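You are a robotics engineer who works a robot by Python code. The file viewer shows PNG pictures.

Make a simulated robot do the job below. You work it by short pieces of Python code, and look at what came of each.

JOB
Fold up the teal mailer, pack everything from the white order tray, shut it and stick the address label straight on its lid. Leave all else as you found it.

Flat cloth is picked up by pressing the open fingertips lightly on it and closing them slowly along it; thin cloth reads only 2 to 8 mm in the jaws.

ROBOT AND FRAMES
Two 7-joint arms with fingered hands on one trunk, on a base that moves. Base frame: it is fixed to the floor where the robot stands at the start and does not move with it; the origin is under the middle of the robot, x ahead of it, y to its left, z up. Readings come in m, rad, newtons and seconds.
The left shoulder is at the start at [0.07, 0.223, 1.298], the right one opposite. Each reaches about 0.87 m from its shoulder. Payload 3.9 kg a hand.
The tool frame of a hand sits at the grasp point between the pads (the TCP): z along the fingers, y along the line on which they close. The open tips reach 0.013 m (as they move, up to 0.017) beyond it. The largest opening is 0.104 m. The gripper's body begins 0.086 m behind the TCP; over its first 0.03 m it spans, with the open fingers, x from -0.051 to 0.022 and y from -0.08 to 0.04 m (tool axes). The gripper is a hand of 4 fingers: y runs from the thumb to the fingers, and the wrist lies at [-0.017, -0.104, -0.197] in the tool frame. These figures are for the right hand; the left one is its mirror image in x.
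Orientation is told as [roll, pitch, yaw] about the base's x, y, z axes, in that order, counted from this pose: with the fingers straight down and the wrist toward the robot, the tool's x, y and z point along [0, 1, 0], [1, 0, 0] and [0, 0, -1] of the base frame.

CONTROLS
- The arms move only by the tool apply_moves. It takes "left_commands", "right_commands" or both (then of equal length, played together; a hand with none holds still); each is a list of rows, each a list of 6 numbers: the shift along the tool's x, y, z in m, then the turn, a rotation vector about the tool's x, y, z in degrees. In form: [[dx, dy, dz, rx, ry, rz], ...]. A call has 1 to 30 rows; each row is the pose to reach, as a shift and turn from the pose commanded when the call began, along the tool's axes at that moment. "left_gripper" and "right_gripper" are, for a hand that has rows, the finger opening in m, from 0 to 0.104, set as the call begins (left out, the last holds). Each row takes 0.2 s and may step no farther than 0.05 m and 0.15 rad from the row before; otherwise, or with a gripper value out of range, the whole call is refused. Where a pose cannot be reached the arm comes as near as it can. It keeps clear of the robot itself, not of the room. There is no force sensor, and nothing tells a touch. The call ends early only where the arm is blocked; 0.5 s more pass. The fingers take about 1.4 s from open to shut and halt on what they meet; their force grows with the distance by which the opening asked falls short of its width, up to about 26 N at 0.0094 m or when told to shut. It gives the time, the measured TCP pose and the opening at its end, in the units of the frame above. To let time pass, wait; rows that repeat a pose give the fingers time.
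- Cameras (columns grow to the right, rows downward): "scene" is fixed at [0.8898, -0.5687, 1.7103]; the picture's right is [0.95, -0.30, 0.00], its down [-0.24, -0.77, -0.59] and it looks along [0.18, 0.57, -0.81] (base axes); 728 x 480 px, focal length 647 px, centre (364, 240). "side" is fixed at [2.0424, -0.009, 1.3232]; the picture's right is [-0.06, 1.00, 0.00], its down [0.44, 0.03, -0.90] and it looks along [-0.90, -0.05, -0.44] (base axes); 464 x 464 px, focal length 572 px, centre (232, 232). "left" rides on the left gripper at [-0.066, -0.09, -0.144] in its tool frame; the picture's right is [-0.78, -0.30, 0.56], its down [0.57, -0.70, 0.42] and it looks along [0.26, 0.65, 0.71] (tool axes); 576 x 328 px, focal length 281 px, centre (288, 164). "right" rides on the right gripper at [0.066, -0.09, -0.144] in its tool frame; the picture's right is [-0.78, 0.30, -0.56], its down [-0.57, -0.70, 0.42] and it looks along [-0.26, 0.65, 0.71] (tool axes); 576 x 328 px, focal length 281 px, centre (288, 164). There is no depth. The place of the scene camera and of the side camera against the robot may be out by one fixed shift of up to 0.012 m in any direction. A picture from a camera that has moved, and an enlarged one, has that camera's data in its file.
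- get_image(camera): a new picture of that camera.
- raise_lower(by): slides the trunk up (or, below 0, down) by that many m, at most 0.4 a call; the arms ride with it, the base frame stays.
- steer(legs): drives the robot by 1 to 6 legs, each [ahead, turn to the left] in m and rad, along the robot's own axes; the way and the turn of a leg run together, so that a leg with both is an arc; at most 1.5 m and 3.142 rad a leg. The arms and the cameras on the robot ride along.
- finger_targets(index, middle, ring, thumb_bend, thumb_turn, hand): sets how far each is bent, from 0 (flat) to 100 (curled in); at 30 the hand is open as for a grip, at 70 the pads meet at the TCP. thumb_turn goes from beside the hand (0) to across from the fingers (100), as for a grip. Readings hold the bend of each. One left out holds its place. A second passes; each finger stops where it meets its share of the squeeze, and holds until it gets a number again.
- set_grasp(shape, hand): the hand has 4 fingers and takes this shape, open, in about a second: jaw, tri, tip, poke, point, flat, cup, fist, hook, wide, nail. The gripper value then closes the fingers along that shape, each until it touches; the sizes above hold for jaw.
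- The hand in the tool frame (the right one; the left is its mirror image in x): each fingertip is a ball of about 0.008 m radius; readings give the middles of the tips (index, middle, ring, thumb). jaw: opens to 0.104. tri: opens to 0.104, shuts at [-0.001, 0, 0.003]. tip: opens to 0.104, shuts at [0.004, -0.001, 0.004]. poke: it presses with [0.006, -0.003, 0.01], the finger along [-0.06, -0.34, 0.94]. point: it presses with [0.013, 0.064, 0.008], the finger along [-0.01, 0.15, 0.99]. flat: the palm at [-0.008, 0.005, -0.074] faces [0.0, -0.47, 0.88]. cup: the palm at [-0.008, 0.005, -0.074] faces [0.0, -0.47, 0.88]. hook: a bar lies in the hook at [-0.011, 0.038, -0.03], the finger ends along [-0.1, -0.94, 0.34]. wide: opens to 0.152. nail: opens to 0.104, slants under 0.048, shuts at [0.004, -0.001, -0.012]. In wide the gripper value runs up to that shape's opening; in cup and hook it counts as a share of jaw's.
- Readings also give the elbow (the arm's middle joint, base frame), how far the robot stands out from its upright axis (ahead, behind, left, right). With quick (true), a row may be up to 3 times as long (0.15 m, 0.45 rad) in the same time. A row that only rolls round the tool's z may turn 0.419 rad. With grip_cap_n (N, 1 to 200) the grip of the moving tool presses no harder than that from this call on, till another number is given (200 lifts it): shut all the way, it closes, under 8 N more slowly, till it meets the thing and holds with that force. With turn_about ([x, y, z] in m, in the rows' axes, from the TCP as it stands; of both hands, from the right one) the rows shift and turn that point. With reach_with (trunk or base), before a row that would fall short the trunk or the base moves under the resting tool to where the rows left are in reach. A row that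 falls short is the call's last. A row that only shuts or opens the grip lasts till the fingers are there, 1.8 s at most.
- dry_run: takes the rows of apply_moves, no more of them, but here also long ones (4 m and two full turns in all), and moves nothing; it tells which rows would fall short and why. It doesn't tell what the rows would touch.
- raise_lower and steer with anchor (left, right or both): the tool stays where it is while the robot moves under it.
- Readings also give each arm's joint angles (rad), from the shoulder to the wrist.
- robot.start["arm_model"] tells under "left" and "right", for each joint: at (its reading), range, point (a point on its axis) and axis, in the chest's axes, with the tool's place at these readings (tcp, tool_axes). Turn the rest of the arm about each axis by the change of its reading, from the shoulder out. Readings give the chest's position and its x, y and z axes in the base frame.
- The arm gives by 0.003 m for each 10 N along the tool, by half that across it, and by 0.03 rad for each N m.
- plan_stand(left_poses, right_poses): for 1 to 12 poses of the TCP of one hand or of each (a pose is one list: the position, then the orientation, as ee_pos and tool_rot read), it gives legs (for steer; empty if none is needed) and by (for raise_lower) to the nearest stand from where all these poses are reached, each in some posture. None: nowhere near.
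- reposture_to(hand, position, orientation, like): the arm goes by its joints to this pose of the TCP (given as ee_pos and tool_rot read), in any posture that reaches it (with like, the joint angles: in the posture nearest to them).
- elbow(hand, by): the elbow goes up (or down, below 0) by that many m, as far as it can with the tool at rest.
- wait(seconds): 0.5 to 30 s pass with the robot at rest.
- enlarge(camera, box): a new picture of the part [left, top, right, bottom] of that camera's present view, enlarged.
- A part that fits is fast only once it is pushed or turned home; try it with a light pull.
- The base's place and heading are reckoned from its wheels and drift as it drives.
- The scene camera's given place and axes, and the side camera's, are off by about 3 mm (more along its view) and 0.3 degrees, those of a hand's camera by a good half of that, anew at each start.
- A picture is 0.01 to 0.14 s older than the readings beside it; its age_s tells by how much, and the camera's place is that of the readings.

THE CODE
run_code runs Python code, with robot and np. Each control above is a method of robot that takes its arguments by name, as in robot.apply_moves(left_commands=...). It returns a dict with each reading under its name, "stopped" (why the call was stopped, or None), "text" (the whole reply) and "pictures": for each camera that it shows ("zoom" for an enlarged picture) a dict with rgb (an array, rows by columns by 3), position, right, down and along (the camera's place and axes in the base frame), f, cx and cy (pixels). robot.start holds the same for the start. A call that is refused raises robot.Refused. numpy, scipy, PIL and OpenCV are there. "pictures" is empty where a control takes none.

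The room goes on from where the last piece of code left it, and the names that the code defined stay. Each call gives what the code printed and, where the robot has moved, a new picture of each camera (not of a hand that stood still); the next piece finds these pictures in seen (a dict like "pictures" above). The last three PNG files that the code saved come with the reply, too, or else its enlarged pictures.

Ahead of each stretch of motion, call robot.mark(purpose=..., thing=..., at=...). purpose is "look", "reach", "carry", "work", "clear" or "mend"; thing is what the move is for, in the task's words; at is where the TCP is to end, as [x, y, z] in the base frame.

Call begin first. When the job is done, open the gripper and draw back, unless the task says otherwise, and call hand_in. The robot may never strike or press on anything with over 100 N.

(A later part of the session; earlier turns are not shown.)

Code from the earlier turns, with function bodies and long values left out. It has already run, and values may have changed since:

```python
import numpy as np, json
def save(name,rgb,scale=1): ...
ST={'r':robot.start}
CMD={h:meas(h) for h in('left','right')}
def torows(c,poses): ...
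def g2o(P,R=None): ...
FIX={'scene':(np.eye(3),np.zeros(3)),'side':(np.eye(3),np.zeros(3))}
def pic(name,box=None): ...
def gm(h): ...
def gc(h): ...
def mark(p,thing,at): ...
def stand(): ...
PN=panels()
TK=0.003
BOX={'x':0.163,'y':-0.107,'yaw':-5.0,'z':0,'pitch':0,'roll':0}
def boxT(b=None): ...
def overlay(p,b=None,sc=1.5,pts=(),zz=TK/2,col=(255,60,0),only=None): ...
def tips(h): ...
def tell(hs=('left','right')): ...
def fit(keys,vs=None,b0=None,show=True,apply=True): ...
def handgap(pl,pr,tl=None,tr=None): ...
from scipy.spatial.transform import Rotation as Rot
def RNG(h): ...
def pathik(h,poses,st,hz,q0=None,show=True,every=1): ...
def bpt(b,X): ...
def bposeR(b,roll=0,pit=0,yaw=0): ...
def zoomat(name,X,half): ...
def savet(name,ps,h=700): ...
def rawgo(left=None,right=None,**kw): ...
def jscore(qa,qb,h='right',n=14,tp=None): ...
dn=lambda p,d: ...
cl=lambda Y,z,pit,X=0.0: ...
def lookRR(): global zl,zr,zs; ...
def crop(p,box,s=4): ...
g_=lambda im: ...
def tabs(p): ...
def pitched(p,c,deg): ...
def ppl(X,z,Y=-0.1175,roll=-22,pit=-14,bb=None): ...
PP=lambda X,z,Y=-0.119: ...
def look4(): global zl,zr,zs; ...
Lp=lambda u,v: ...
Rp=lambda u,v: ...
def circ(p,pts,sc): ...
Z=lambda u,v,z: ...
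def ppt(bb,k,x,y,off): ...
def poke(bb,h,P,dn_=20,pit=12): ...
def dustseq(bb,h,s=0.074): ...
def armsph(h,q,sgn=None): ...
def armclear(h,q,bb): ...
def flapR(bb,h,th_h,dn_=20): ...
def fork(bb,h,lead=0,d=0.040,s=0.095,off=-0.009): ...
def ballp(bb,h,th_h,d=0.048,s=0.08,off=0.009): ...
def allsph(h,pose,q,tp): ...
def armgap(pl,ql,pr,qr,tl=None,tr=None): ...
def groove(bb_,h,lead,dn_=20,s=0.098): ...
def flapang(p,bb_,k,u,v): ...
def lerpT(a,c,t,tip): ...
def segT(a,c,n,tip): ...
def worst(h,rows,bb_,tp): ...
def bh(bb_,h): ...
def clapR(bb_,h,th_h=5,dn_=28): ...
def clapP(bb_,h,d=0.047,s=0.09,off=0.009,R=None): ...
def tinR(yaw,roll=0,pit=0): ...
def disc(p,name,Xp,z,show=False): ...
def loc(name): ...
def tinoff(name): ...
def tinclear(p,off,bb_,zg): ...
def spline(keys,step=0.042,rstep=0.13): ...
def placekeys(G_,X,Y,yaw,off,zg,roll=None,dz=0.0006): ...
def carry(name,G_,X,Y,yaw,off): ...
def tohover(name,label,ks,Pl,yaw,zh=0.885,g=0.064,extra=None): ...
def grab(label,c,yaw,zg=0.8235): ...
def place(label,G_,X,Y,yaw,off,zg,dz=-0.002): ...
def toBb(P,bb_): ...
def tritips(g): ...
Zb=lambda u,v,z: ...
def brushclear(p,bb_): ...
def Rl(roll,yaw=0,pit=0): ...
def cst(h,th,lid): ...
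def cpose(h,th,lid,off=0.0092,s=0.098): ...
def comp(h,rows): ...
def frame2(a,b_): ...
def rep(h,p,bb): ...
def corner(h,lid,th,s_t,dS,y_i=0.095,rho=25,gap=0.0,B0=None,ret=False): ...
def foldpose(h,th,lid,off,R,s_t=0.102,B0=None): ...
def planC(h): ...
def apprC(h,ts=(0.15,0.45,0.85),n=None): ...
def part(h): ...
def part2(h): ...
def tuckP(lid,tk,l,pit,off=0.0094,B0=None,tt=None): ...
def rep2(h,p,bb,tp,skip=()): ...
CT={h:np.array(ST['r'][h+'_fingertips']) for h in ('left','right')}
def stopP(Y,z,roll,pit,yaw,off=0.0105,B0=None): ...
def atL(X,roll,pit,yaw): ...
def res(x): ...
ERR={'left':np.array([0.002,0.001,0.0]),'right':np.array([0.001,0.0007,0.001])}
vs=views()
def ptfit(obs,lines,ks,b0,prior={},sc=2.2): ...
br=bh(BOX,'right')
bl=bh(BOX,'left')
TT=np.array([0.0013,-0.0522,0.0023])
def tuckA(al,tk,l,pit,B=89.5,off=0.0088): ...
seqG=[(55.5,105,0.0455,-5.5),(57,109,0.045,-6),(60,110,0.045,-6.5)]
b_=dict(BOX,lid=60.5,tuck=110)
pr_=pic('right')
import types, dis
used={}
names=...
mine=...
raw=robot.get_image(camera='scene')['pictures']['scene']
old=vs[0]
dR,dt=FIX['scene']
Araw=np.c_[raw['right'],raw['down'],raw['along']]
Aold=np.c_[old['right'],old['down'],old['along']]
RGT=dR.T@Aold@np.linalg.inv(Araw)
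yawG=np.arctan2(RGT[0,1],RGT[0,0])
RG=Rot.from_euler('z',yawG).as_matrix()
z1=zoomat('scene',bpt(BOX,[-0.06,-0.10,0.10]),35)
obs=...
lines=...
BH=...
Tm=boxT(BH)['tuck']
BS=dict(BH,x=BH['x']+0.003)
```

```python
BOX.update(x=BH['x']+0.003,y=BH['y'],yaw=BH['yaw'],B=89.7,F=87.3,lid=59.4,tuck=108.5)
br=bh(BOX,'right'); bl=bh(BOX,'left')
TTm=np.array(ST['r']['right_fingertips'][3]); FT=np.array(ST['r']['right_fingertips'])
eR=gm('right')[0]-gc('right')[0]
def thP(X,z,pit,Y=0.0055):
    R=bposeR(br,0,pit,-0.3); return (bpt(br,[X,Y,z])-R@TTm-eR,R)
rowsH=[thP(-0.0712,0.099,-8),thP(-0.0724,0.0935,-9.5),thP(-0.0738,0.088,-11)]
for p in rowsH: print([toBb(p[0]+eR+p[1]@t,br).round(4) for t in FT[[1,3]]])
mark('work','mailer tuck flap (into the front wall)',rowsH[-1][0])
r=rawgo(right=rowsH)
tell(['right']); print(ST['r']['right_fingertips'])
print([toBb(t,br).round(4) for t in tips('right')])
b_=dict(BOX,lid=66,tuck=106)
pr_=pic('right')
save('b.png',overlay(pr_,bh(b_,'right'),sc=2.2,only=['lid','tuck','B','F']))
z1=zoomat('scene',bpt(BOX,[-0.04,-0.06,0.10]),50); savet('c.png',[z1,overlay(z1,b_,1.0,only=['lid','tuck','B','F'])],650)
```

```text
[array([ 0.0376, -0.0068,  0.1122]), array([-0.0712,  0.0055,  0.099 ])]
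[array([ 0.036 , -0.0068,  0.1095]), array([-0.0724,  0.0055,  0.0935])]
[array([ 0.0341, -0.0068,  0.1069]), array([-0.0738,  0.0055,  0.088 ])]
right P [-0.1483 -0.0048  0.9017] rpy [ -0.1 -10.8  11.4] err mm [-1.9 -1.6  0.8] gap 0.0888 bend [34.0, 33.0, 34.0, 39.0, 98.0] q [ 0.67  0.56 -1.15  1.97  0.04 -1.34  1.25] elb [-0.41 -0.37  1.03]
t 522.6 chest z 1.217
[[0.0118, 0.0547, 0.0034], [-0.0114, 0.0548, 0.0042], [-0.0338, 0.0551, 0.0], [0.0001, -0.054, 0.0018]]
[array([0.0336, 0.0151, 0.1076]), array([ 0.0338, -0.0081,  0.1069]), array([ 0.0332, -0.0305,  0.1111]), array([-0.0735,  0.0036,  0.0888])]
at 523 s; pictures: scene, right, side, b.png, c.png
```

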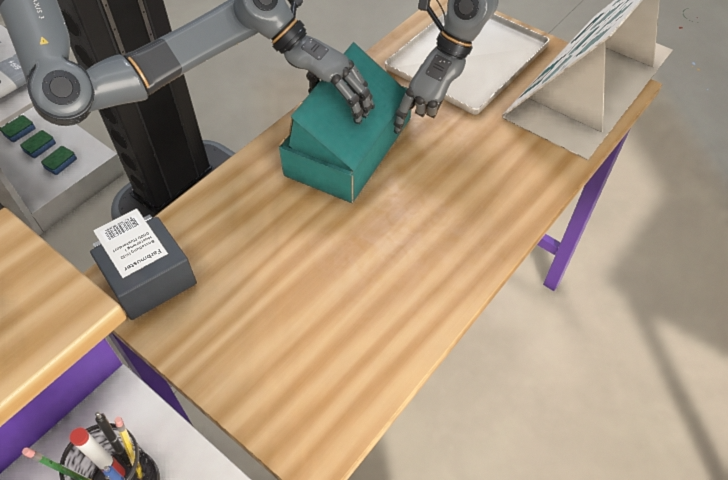

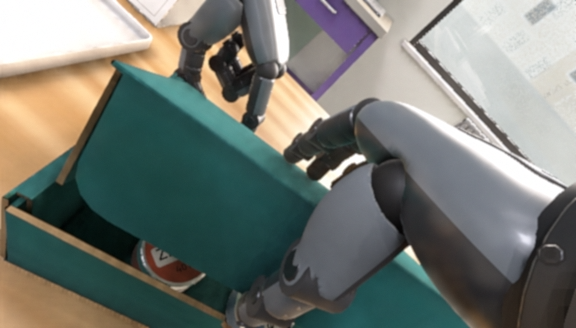

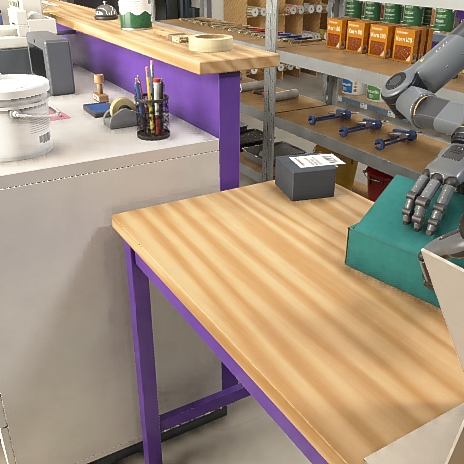

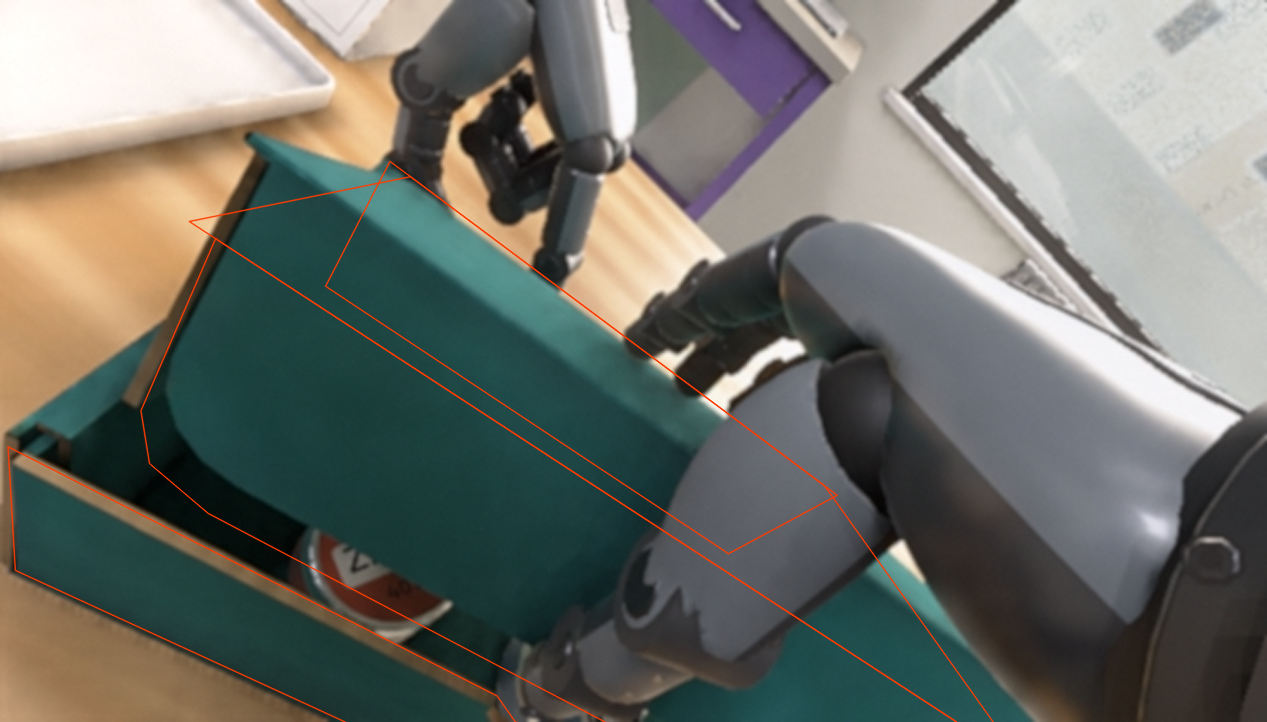

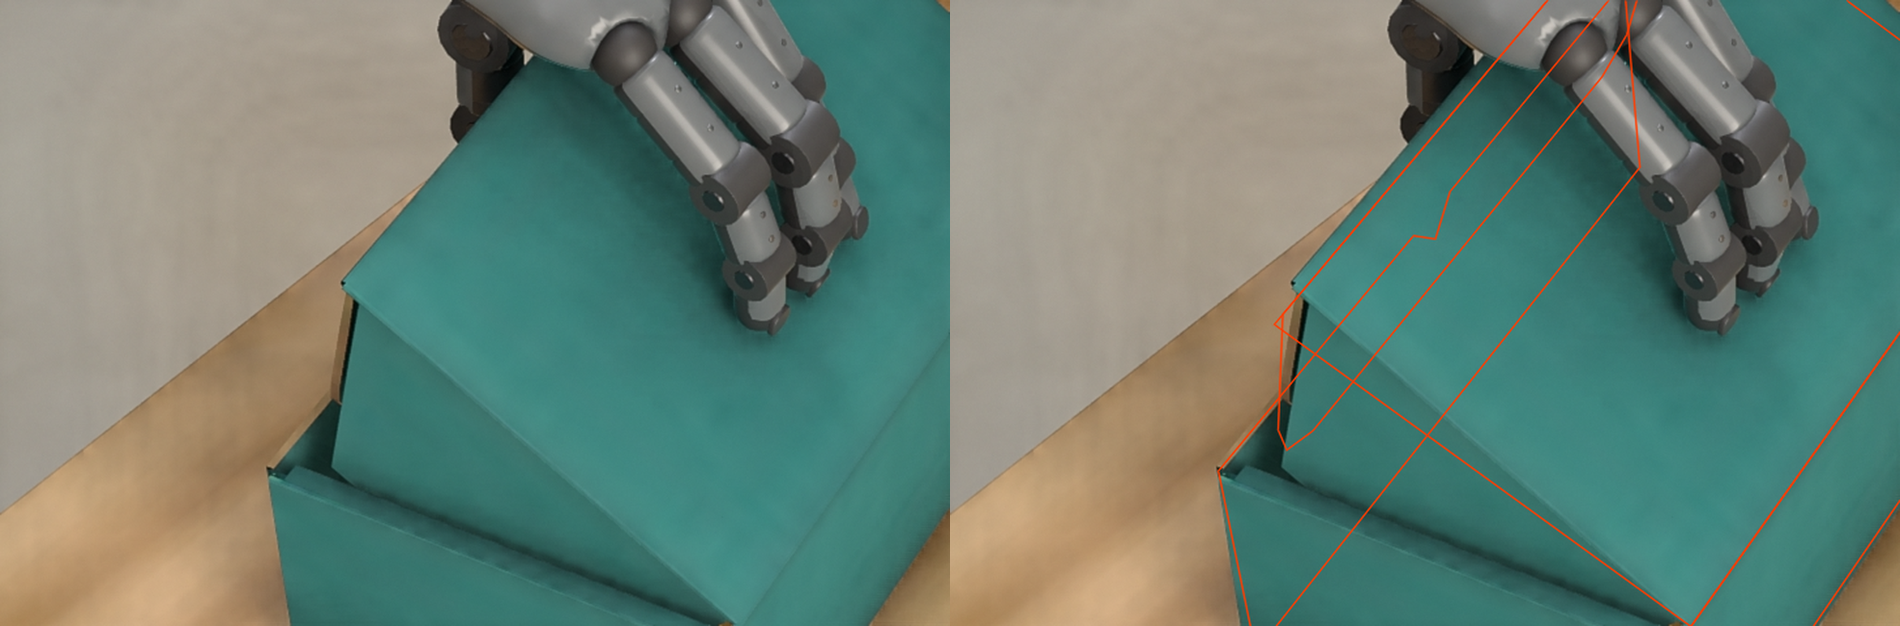

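```python
obs=[(pr_,'lid',0.289,0.113,0.0014,(248,134)),(pr_,'F',-0.148,0.122,0.0,(16,461)),(pr_,'F',-0.0723,0.122,0.0014,(14,572))]
lines=[(pr_,'tuck',0.357,0.0014,(240,490)),(pr_,'tuck',0.357,0.0014,(500,630)),(pr_,'F',-0.148,0,(250,577)),(pr_,'F',-0.148,0,(440,672))]
BH=ptfit(obs,lines,['x','y','yaw','B','F','lid','tuck'],dict(br),{'B':(89.5,5),'F':(87.3,3),'yaw':(11.4,10),'y':(-0.004,3000)})
print('tip',toBb(ppt(BH,'tuck',0.357,0,0.0014),BH).round(4),'F top inner',toBb(ppt(BH,'F',-0.148,0.03,-0.0014),BH).round(4))
for k,i in (('tuck',3),('lid',1),('lid',0)):
    Tm=boxT(BH)[k]; print(k,((tips('right')[i]-Tm[:3,3])@Tm[:3,:3]-[0.2886 if k=='tuck' else 0.1476,0,TK/2]).round(4))
rowsI=[thP(-0.0736,0.0895,-8.5),thP(-0.0740,0.0905,-5.5),thP(-0.0750,0.091,-3)]
for p in rowsI: print([toBb(p[0]+eR+p[1]@t,br).round(4) for t in FT[[1,3]]])
mark('work','mailer lid (press the tuck in)',rowsI[-1][0])
r=rawgo(right=rowsI)
tell(['right']); print(ST['r']['right_fingertips'])
print([toBb(t,br).round(4) for t in tips('right')])
b_=fit(['lid'],b0=dict(BOX,lid=68,tuck=104),apply=False,show=False)
pr_=pic('right')
save('b.png',overlay(pr_,bh(b_,'right'),sc=2.2,only=['lid','tuck','B','F']))
z1=zoomat('scene',bpt(BOX,[-0.04,-0.06,0.10]),50); savet('c.png',[z1,overlay(z1,b_,1.0,only=['lid','tuck','B','F'])],650)
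```

```text
{'x': -0.1266, 'y': -0.0051, 'yaw': 11.6156, 'B': 90.0804, 'F': 86.4253, 'lid': 58.8614, 'tuck': 108.1077}
[ 4.  3. -7. -7.  1.  5. -0.  0. -2. -1.  3. -3.  2. -3.]
tip [-0.0653  0.      0.0832] F top inner [-0.0756  0.03    0.0771]
tuck [ 0.0649  0.005  -0.011 ]
lid [ 0.0488 -0.007  -0.0058]
lid [ 0.0493  0.0162 -0.0063]
[array([ 0.035 , -0.0068,  0.1036]), array([-0.0736,  0.0055,  0.0895])]
[array([ 0.0352, -0.0068,  0.0989]), array([-0.074 ,  0.0055,  0.0905])]
[array([ 0.0345, -0.0068,  0.0946]), array([-0.075 ,  0.0055,  0.091 ])]
right P [-0.1449 -0.0041  0.9027] rpy [-0.2 -4.3 11.4] err mm [ 1.5 -0.9  6.3] gap 0.0901 bend [32.0, 32.0, 33.0, 40.0, 98.0] q [ 0.71  0.52 -1.1   1.94  0.21 -1.4   1.18] elb [-0.4  -0.36  1.03]
t 523.6 chest z 1.2171
[[0.012, 0.0578, 0.0032], [-0.0111, 0.0575, 0.0028], [-0.0338, 0.0551, 0.0], [0.0001, -0.054, 0.0018]]
[array([0.0405, 0.0153, 0.1028]), array([ 0.0402, -0.0078,  0.1033]), array([ 0.0375, -0.0305,  0.106 ]), array([-0.0711,  0.0036,  0.0959])]
fit {'lid': 57.1839} cost 3336 -> 1250
at 524 s; pictures: scene, right, side, b.png, c.png
```

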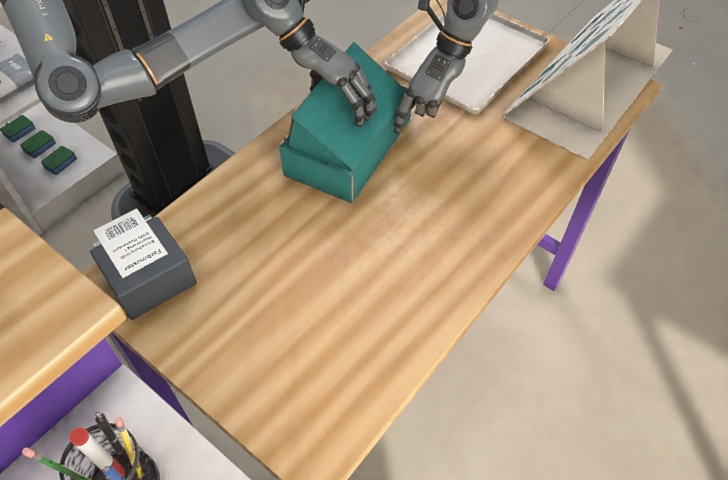

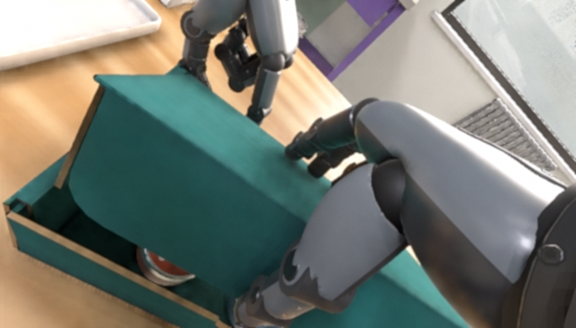

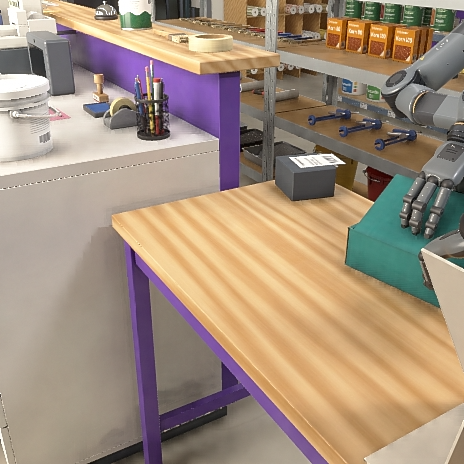

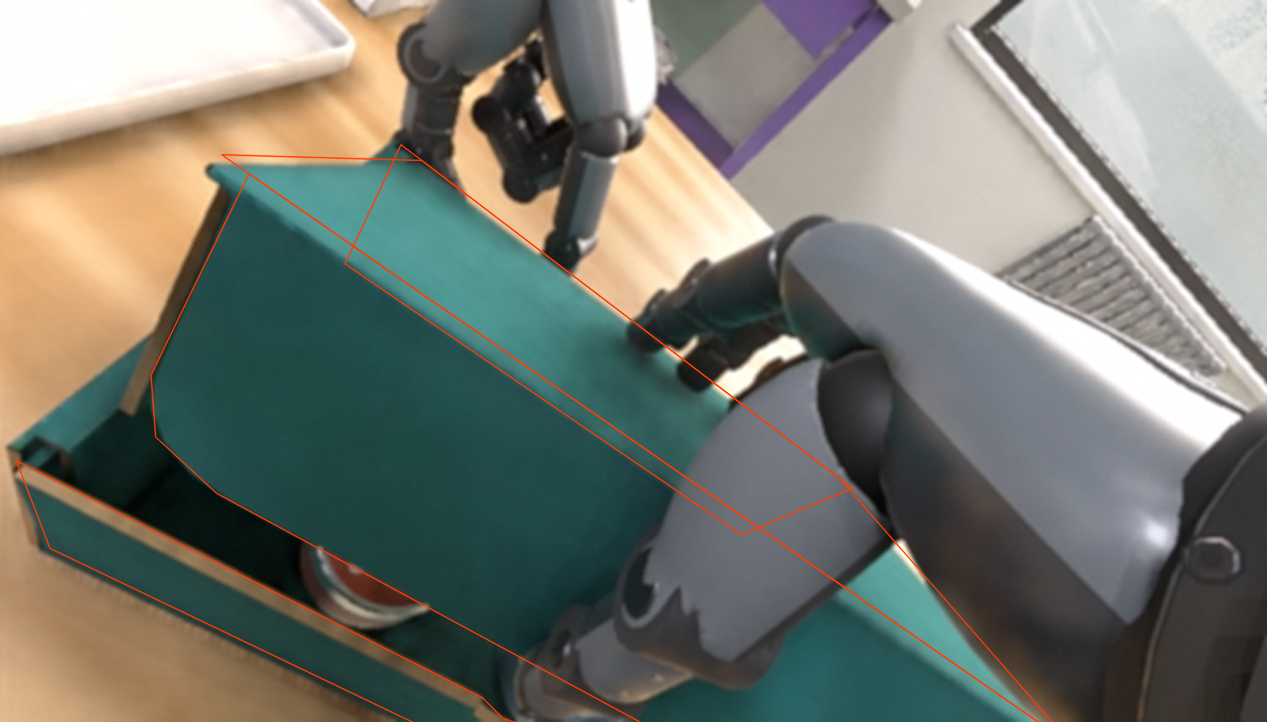

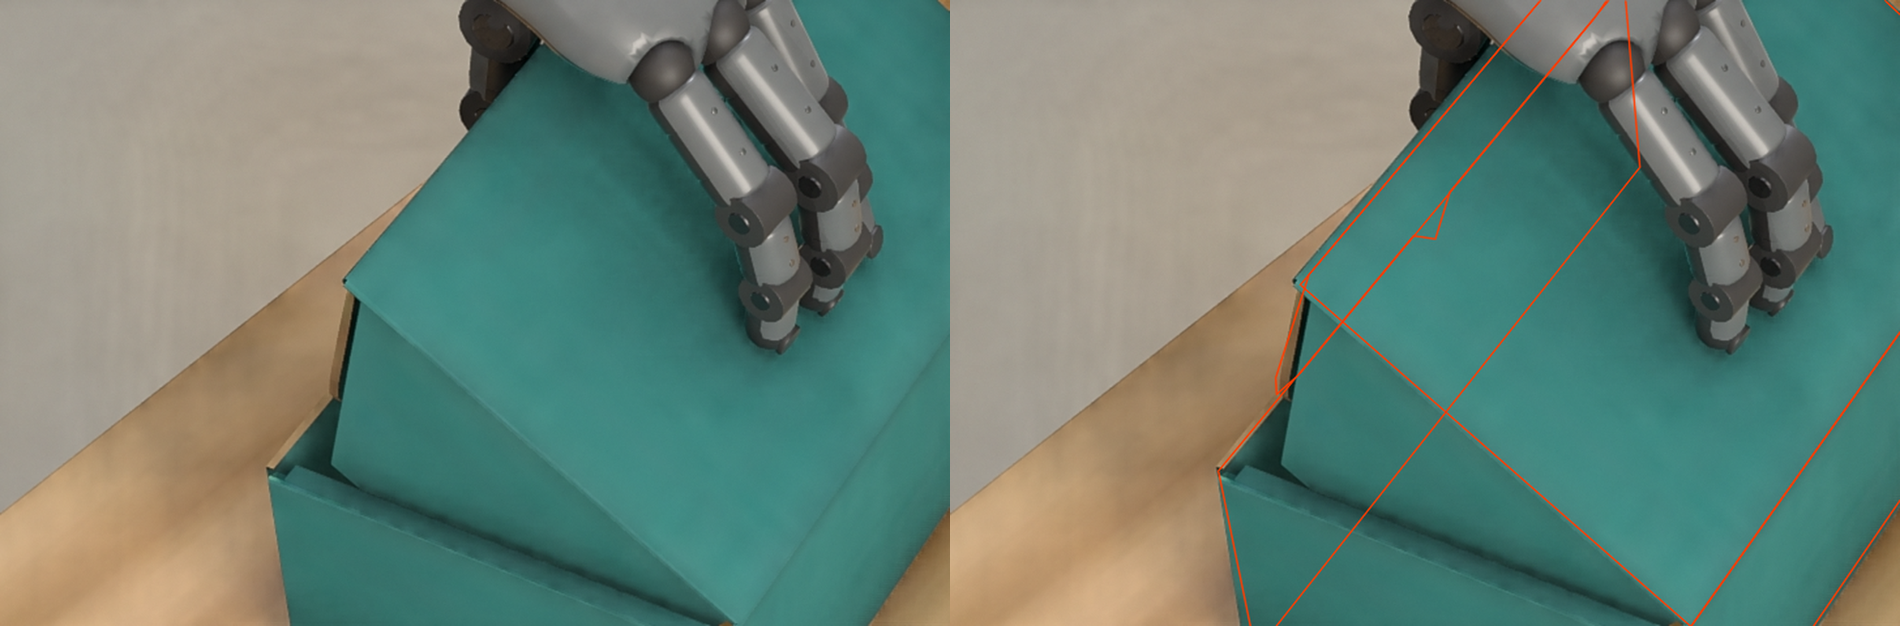

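```python
za=pic('right',[0,140,130,230]); zb=pic('left',[440,0,576,90]); zc=zoomat('scene',bpt(BOX,[-0.045,-0.118,0.078]),16)
save('a.png',za['rgb'],2); save('b.png',zb['rgb'],2); save('c.png',zc['rgb'],1.6)
BH=dict(br,lid=59,tuck=108,dL=89,dR=89)
for k,sg in (('dL',1),('dR',-1)):
    print(k,[toBb(ppt(BH,k,a,sg*c,0),BH).round(4).tolist() for a,c in ((0.173,0.155),(0.21,0.179),(0.258,0.179))])
print(PN['sL'][2],PN['iL'][2],PN['oL'][2])
```

```text
dL [[0.0292, 0.1137, 0.0541], [-0.0149, 0.1142, 0.0528], [-0.0559, 0.1142, 0.0778]]
dR [[0.0292, -0.1137, 0.0541], [-0.0149, -0.1142, 0.0528], [-0.0559, -0.1142, 0.0778]]
[(-0.07, 0.1978), (0.07, 0.1978), (0.07, 0.20650000000000002), (-0.07, 0.20650000000000002)] [(-0.069, 0.20650000000000002), (0.069, 0.20650000000000002), (0.0665, 0.2785), (0.051, 0.2785), (0.051, 0.2821), (0.026, 0.2821), (0.026, 0.2785), (-0.026, 0.2785), (-0.026, 0.2821), (-0.051, 0.2821), (-0.051, 0.2785), (-0.0665, 0.2785)] [(-0.0735, 0.1218), (0.0735, 0.1218), (0.0735, 0.1978), (-0.0735, 0.1978)]
at 524 s; pictures: a.png, b.png, c.png
```

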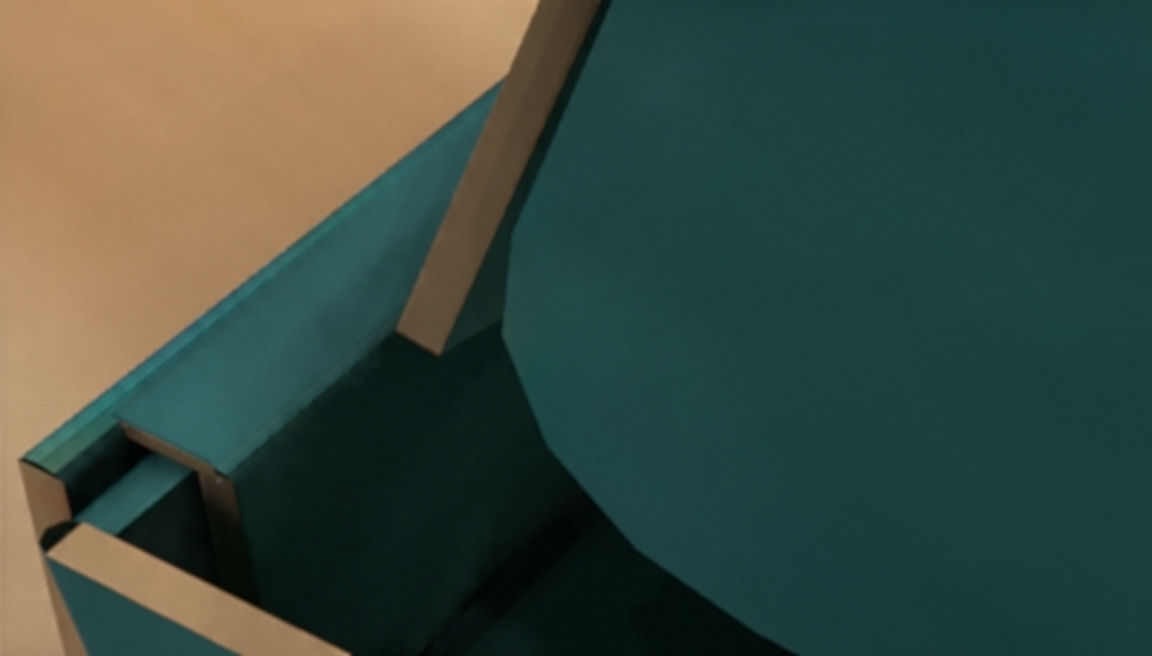

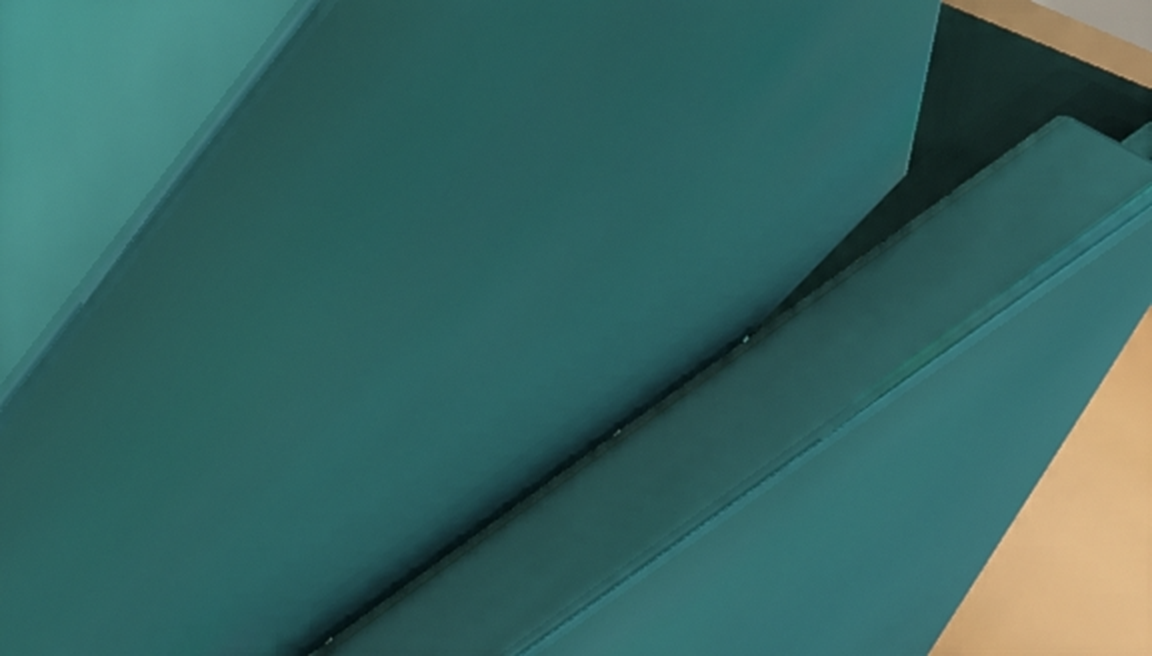

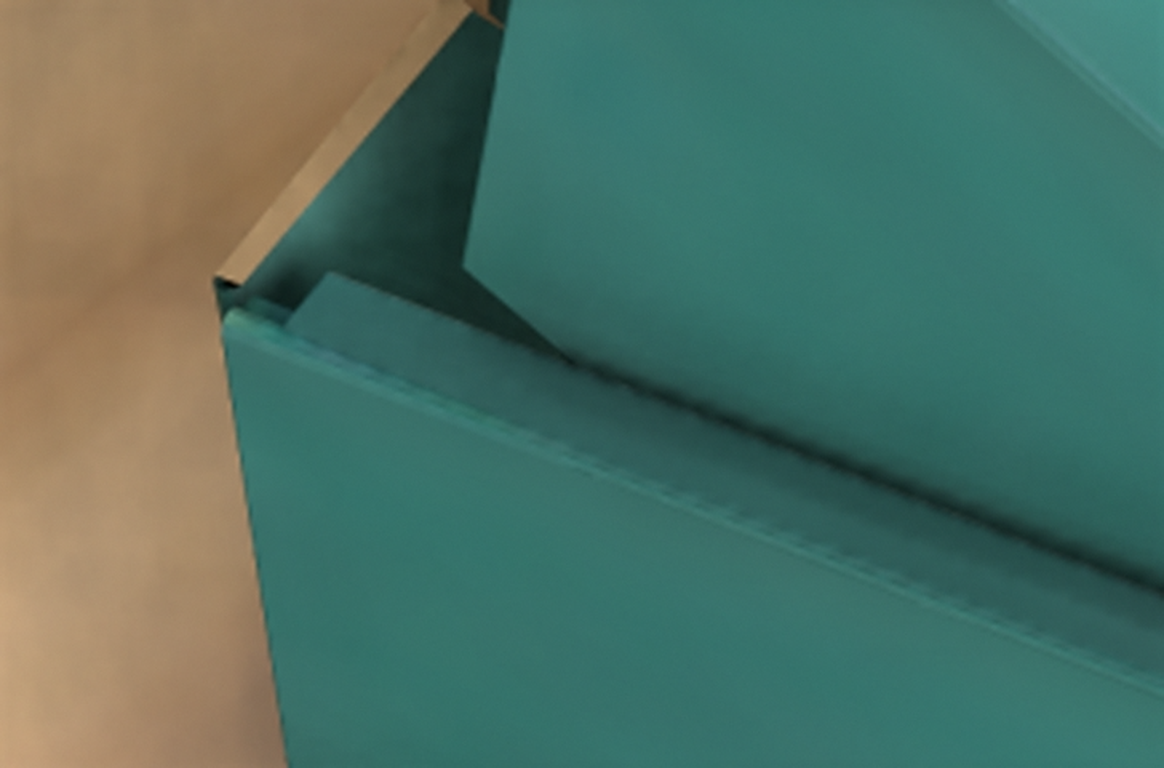

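```python
BOX.update(lid=58.8,tuck=108,B=90,F=86.8)
bl=bh(BOX,'left'); br=bh(BOX,'right')
CT['left']=np.array(ST['r']['left_fingertips']); ti=CT['left'][0]; FT=np.array(ST['r']['right_fingertips'])
def lidP(al,s=0.118,Y=0.068,off=0.0094,rpy_=(-14,-8,-72),B0=None):
    bb=dict(bh(B0 or BOX,'left'),lid=al,B=90); R=bposeR(bb,*rpy_); return (ppt(bb,'lid',0.1476+s,Y,off)-R@ti,R),bb
cL=gc('left')
keysL=[cL,atL([0.092,0.053,0.085],-8,8,-94),atL([0.068,0.066,0.135],-10,2,-88),atL([0.015,0.070,0.168],-13,-5,-78),lidP(58.8,off=0.020)[0]]
rowsL=spline(keysL); print(len(rowsL),worst('left',rowsL,bl,CT['left']))
prs=[lidP(a) for a in (59,63,67,71,80,90)]
for p,bb in prs: print(bb['lid'],rep2('left',p,dict(bb,tuck=100),CT['left'],[('lid','idxT')]))
o=pathik('left',rowsL+[p for p,_ in prs],stand(),ST['r']['chest position'][2],every=3)
qR=ST['r']['right_joint angles']
print([armgap(p,x[0],gm('right'),qR,CT['left'],FT) for p,x in zip(rowsL+[p for p,_ in prs],o)])
r=robot.dry_run(left_commands=torows(CMD['left'],[g2o(*w) for w in rowsL+[p for p,_ in prs]])); print(r['text'][:100])
```

```text
6 [(0.009, 'B'), (0.026, 'lid'), (0.039, 'lid'), (0.043, 'lid'), (0.036, 'lid'), (0.006, 'lid')]
59 [(-0.0011, 'lid', 'thT'), (-0.0008, 'dL', 'thT'), (0.0039, 'tuck', 'thT')]
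63 [(-0.0006, 'lid', 'thT'), (0.0002, 'dL', 'thT'), (0.0043, 'tuck', 'thT')]
67 [(0.0002, 'lid', 'thT'), (0.0012, 'dL', 'thT'), (0.0048, 'tuck', 'thT')]
71 [(0.0011, 'lid', 'thT'), (0.0022, 'dL', 'thT'), (0.0055, 'tuck', 'thT')]
80 [(0.0034, 'lid', 'thT'), (0.0047, 'dL', 'thT'), (0.0074, 'tuck', 'thT')]
90 [(0.0041, 'sL', 'thT'), (0.0056, 'oL', 'thT'), (0.0063, 'lid', 'thT')]
l 0 [-0.043  0.127  0.883] e 0.0000 q [ 1.44  0.73 -2.04  0.79 -0.36  1.09  1.63] mg 0.53(3) elb [-0.32  0.29  1.21] wr [-0.01  0.21  1.09]
l 3 [-0.112  0.133  0.955] e 0.0000 q [ 1.45  1.2  -1.87  1.41 -0.42  0.87  1.84] mg 0.69(3) elb [-0.39  0.39  1.27] wr [-0.1   0.26  1.14]
l 6 [-0.183  0.117  0.935] e 0.0000 q [ 1.29  1.42 -1.79  1.8  -0.43  0.57  1.89] mg 0.72(4) elb [-0.45  0.43  1.26] wr [-0.19  0.26  1.1 ]
l 9 [-0.195  0.114  0.913] e 0.0000 q [ 1.2   1.42 -1.75  1.81 -0.45  0.53  1.87] mg 0.70(4) elb [-0.45  0.44  1.25] wr [-0.2   0.26  1.08]
l 11 [-0.205  0.112  0.875] e 0.0000 q [ 1.09  1.37 -1.72  1.79 -0.45  0.48  1.8 ] mg 0.73(4) elb [-0.45  0.44  1.22] wr [-0.21  0.26  1.05]
[(0.046, 'idx2', 'idxT'), (0.047, 'idx2', 'idx2'), (0.042, 'idxT', 'idx2'), (0.036, 'idxT', 'idx1'), (0.035, 'idxT', 'idx1'), (0.039, 'idx2', 'idx1'), (0.044, 'idx2', 'idx1'), (0.047, 'idx1', 'palm'), (0.05, 'idx1', 'palm'), (0.053, 'idx1', 'palm'), (0.055, 'idxT', 'th2'), (0.054, 'idxT', 'thT')]
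every row is in reach
left fingertips at the last pose, as now bent (base frame): [[1.176, 0.371, 0.
at 524 s; pictures: scene, side
```

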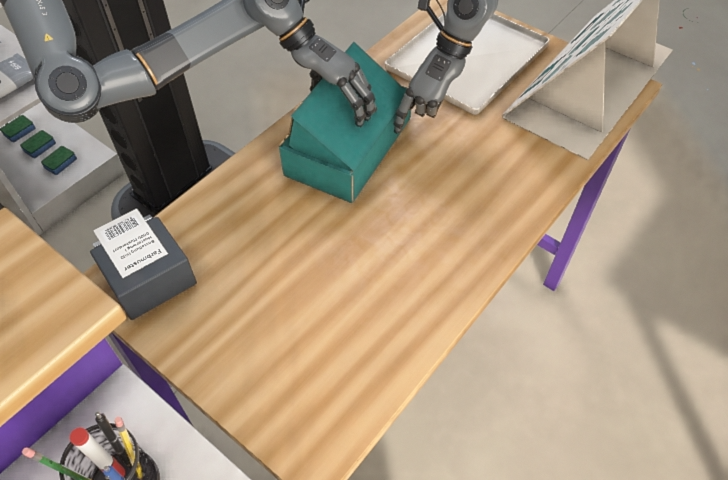

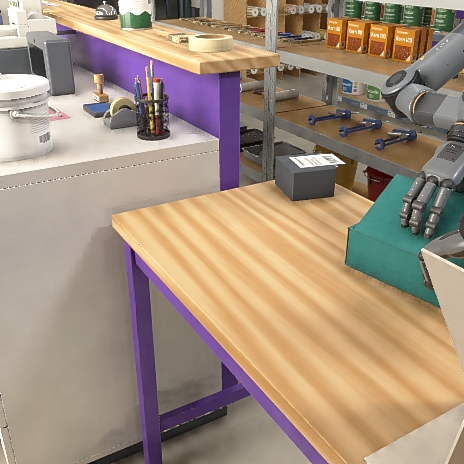

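```python
kw=dict(rpy_=(-14,4,-78),Y=0.065)
ERR['left']=np.array([0.0025,0,0.0005])
keysL=[cL,atL([0.092,0.053,0.085],-8,9,-94),atL([0.066,0.066,0.133],-10,7,-89),atL([0.015,0.068,0.166],-13,5,-82),comp('left',[lidP(58.8,off=0.020,**kw)[0]])[0]]
rowsL=spline(keysL); print(worst('left',rowsL,bl,CT['left']))
prs=[lidP(a,**kw) for a in (59,62,65,68,71)]
print([rep2('left',p,dict(bb,tuck=100),CT['left'],[('lid','idxT')])[0] for p,bb in prs])
print([handgap(p,gm('right'),CT['left'],FT)[0] for p in rowsL+[p for p,_ in prs]])
mark('work','mailer lid (press the tuck in)',prs[-1][0][0])
r=rawgo(left=rowsL+comp('left',[p for p,_ in prs]))
tell(); print(ST['r']['left_fingertips'][0])
print(toBb(tips('left')[0],bl).round(4),[toBb(t,br).round(4) for t in tips('right')])
b_=fit(['lid'],b0=dict(BOX,lid=68,tuck=104),apply=False,show=False)
pr_=pic('right')
save('b.png',overlay(pr_,bh(b_,'right'),sc=2.2,only=['lid','tuck','B','F']))
z1=zoomat('scene',bpt(BOX,[-0.04,-0.06,0.10]),50); savet('c.png',[z1,overlay(z1,b_,1.0,only=['lid','tuck','B','F'])],650)
```

```text
[(0.009, 'B'), (0.023, 'lid'), (0.036, 'lid'), (0.042, 'lid'), (0.034, 'lid'), (0.009, 'lid')]
[(0.0073, 'lid', 'idx3'), (0.0074, 'lid', 'idx3'), (0.0075, 'lid', 'idx3'), (0.0075, 'lid', 'idx3'), (0.0076, 'lid', 'idx3')]
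[0.045, 0.046, 0.041, 0.035, 0.031, 0.032, 0.032, 0.034, 0.036, 0.038, 0.041]
left P [-0.1886  0.1157  0.9282] rpy [-13.8   3.3 -66.5] err mm [2.7 1.6 2.8] gap 0.0408 bend [30.0, 100.0, 100.0, 81.0, 88.0] q [ 1.67  1.27 -2.18  1.72 -0.41  0.65  1.96] elb [-0.41  0.4   1.3 ]
right P [-0.1459 -0.0042  0.8995] rpy [-0.3 -4.1 11.4] err mm [ 0.5 -0.9  3.1] gap 0.0902 bend [33.0, 34.0, 34.0, 38.0, 98.0] q [ 0.72  0.53 -1.11  1.94  0.22 -1.4   1.19] elb [-0.4  -0.36  1.03]
t 526.3 chest z 1.2132
[-0.0136, 0.0625, -0.0006]
[-0.0357  0.0655  0.1275] [array([0.0347, 0.0154, 0.0973]), array([ 0.0361, -0.0079,  0.0981]), array([ 0.0365, -0.0304,  0.1026]), array([-0.0737,  0.0042,  0.093 ])]
fit {'lid': 68.017} cost 882 -> 882
at 526 s; pictures: scene, right, left, side, b.png, c.png
```

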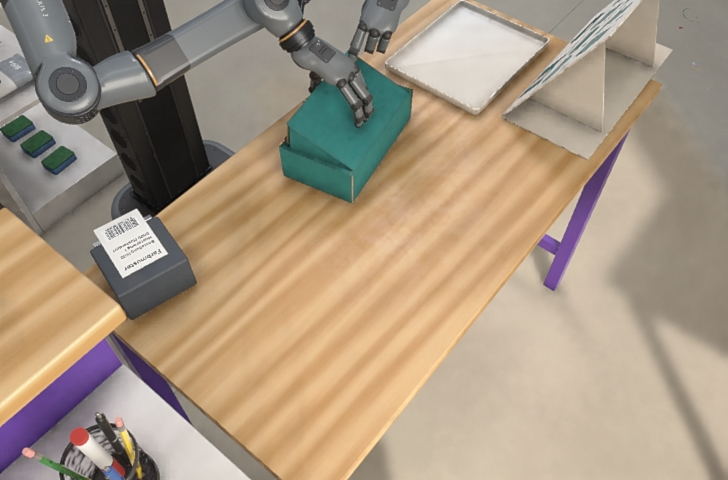

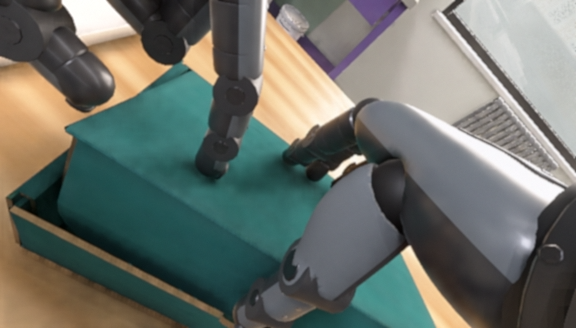

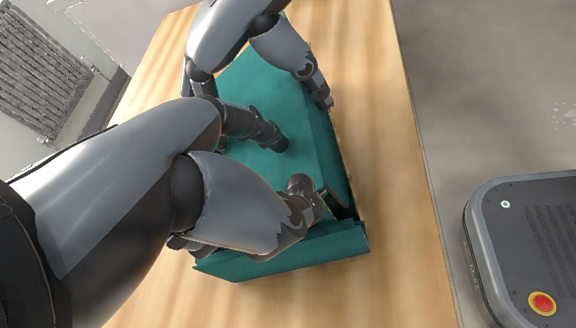

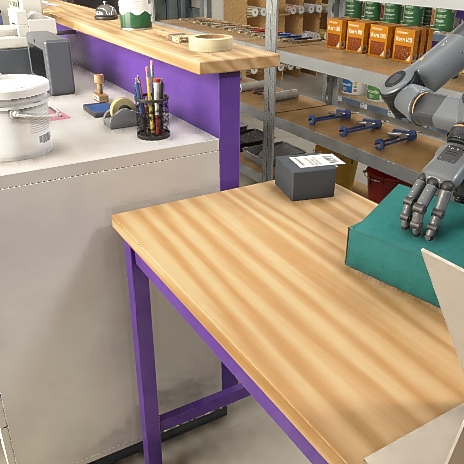

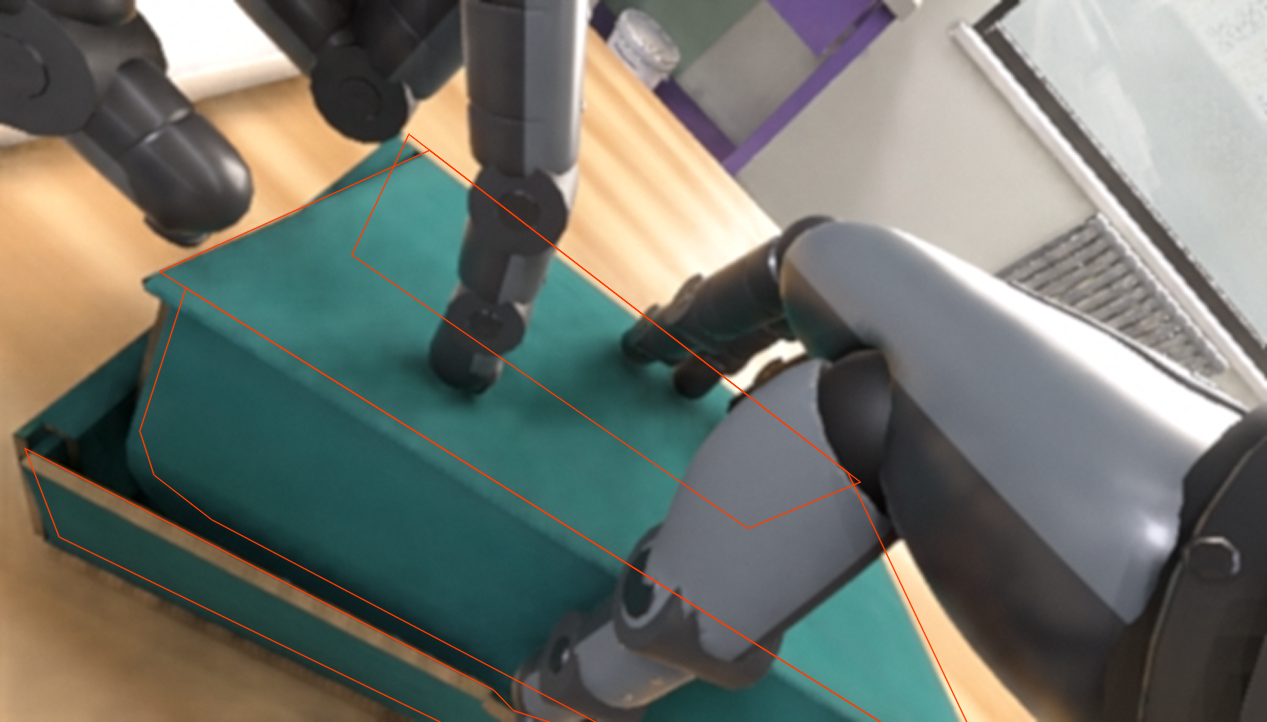

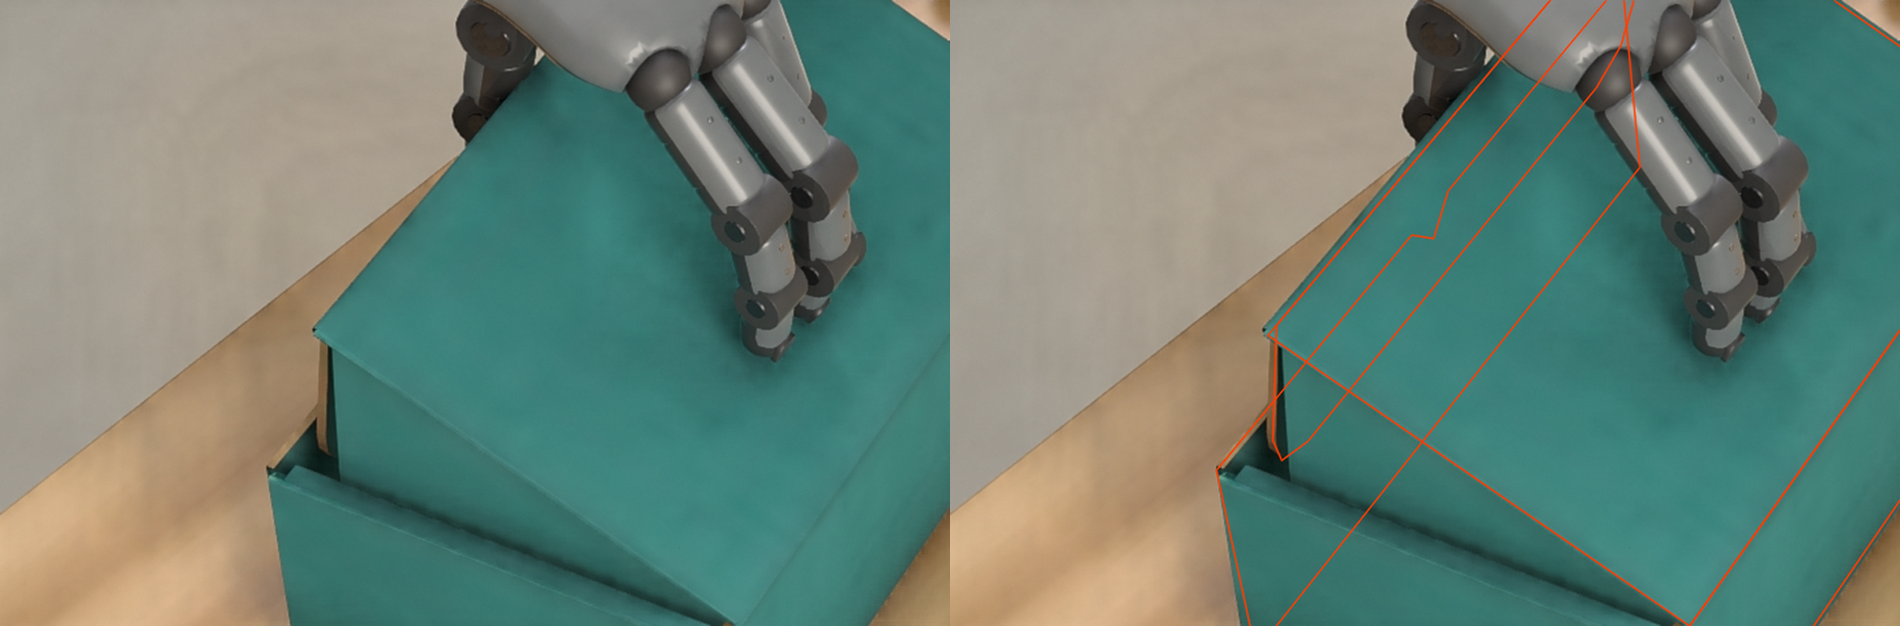

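```python
print(RNG('right').round(2).tolist())
LC=np.array([-0.216,-0.442,0.873])
zs=zoomat('scene',LC,48); zd=zoomat('side',LC,40)
save('a.png',zs['rgb'],1.7); save('b.png',zd['rgb'],2.4)
print(zs['rgb'].shape,zd['rgb'].shape)
```

```text
[[-1.15, 2.97], [-0.4, 2.57], [-2.57, 2.57], [0.03, 2.51], [-2.86, 2.86], [-2.01, 2.01], [-3.0, 3.0]]
(480, 728, 3) (464, 464, 3)
at 526 s; pictures: a.png, b.png
```

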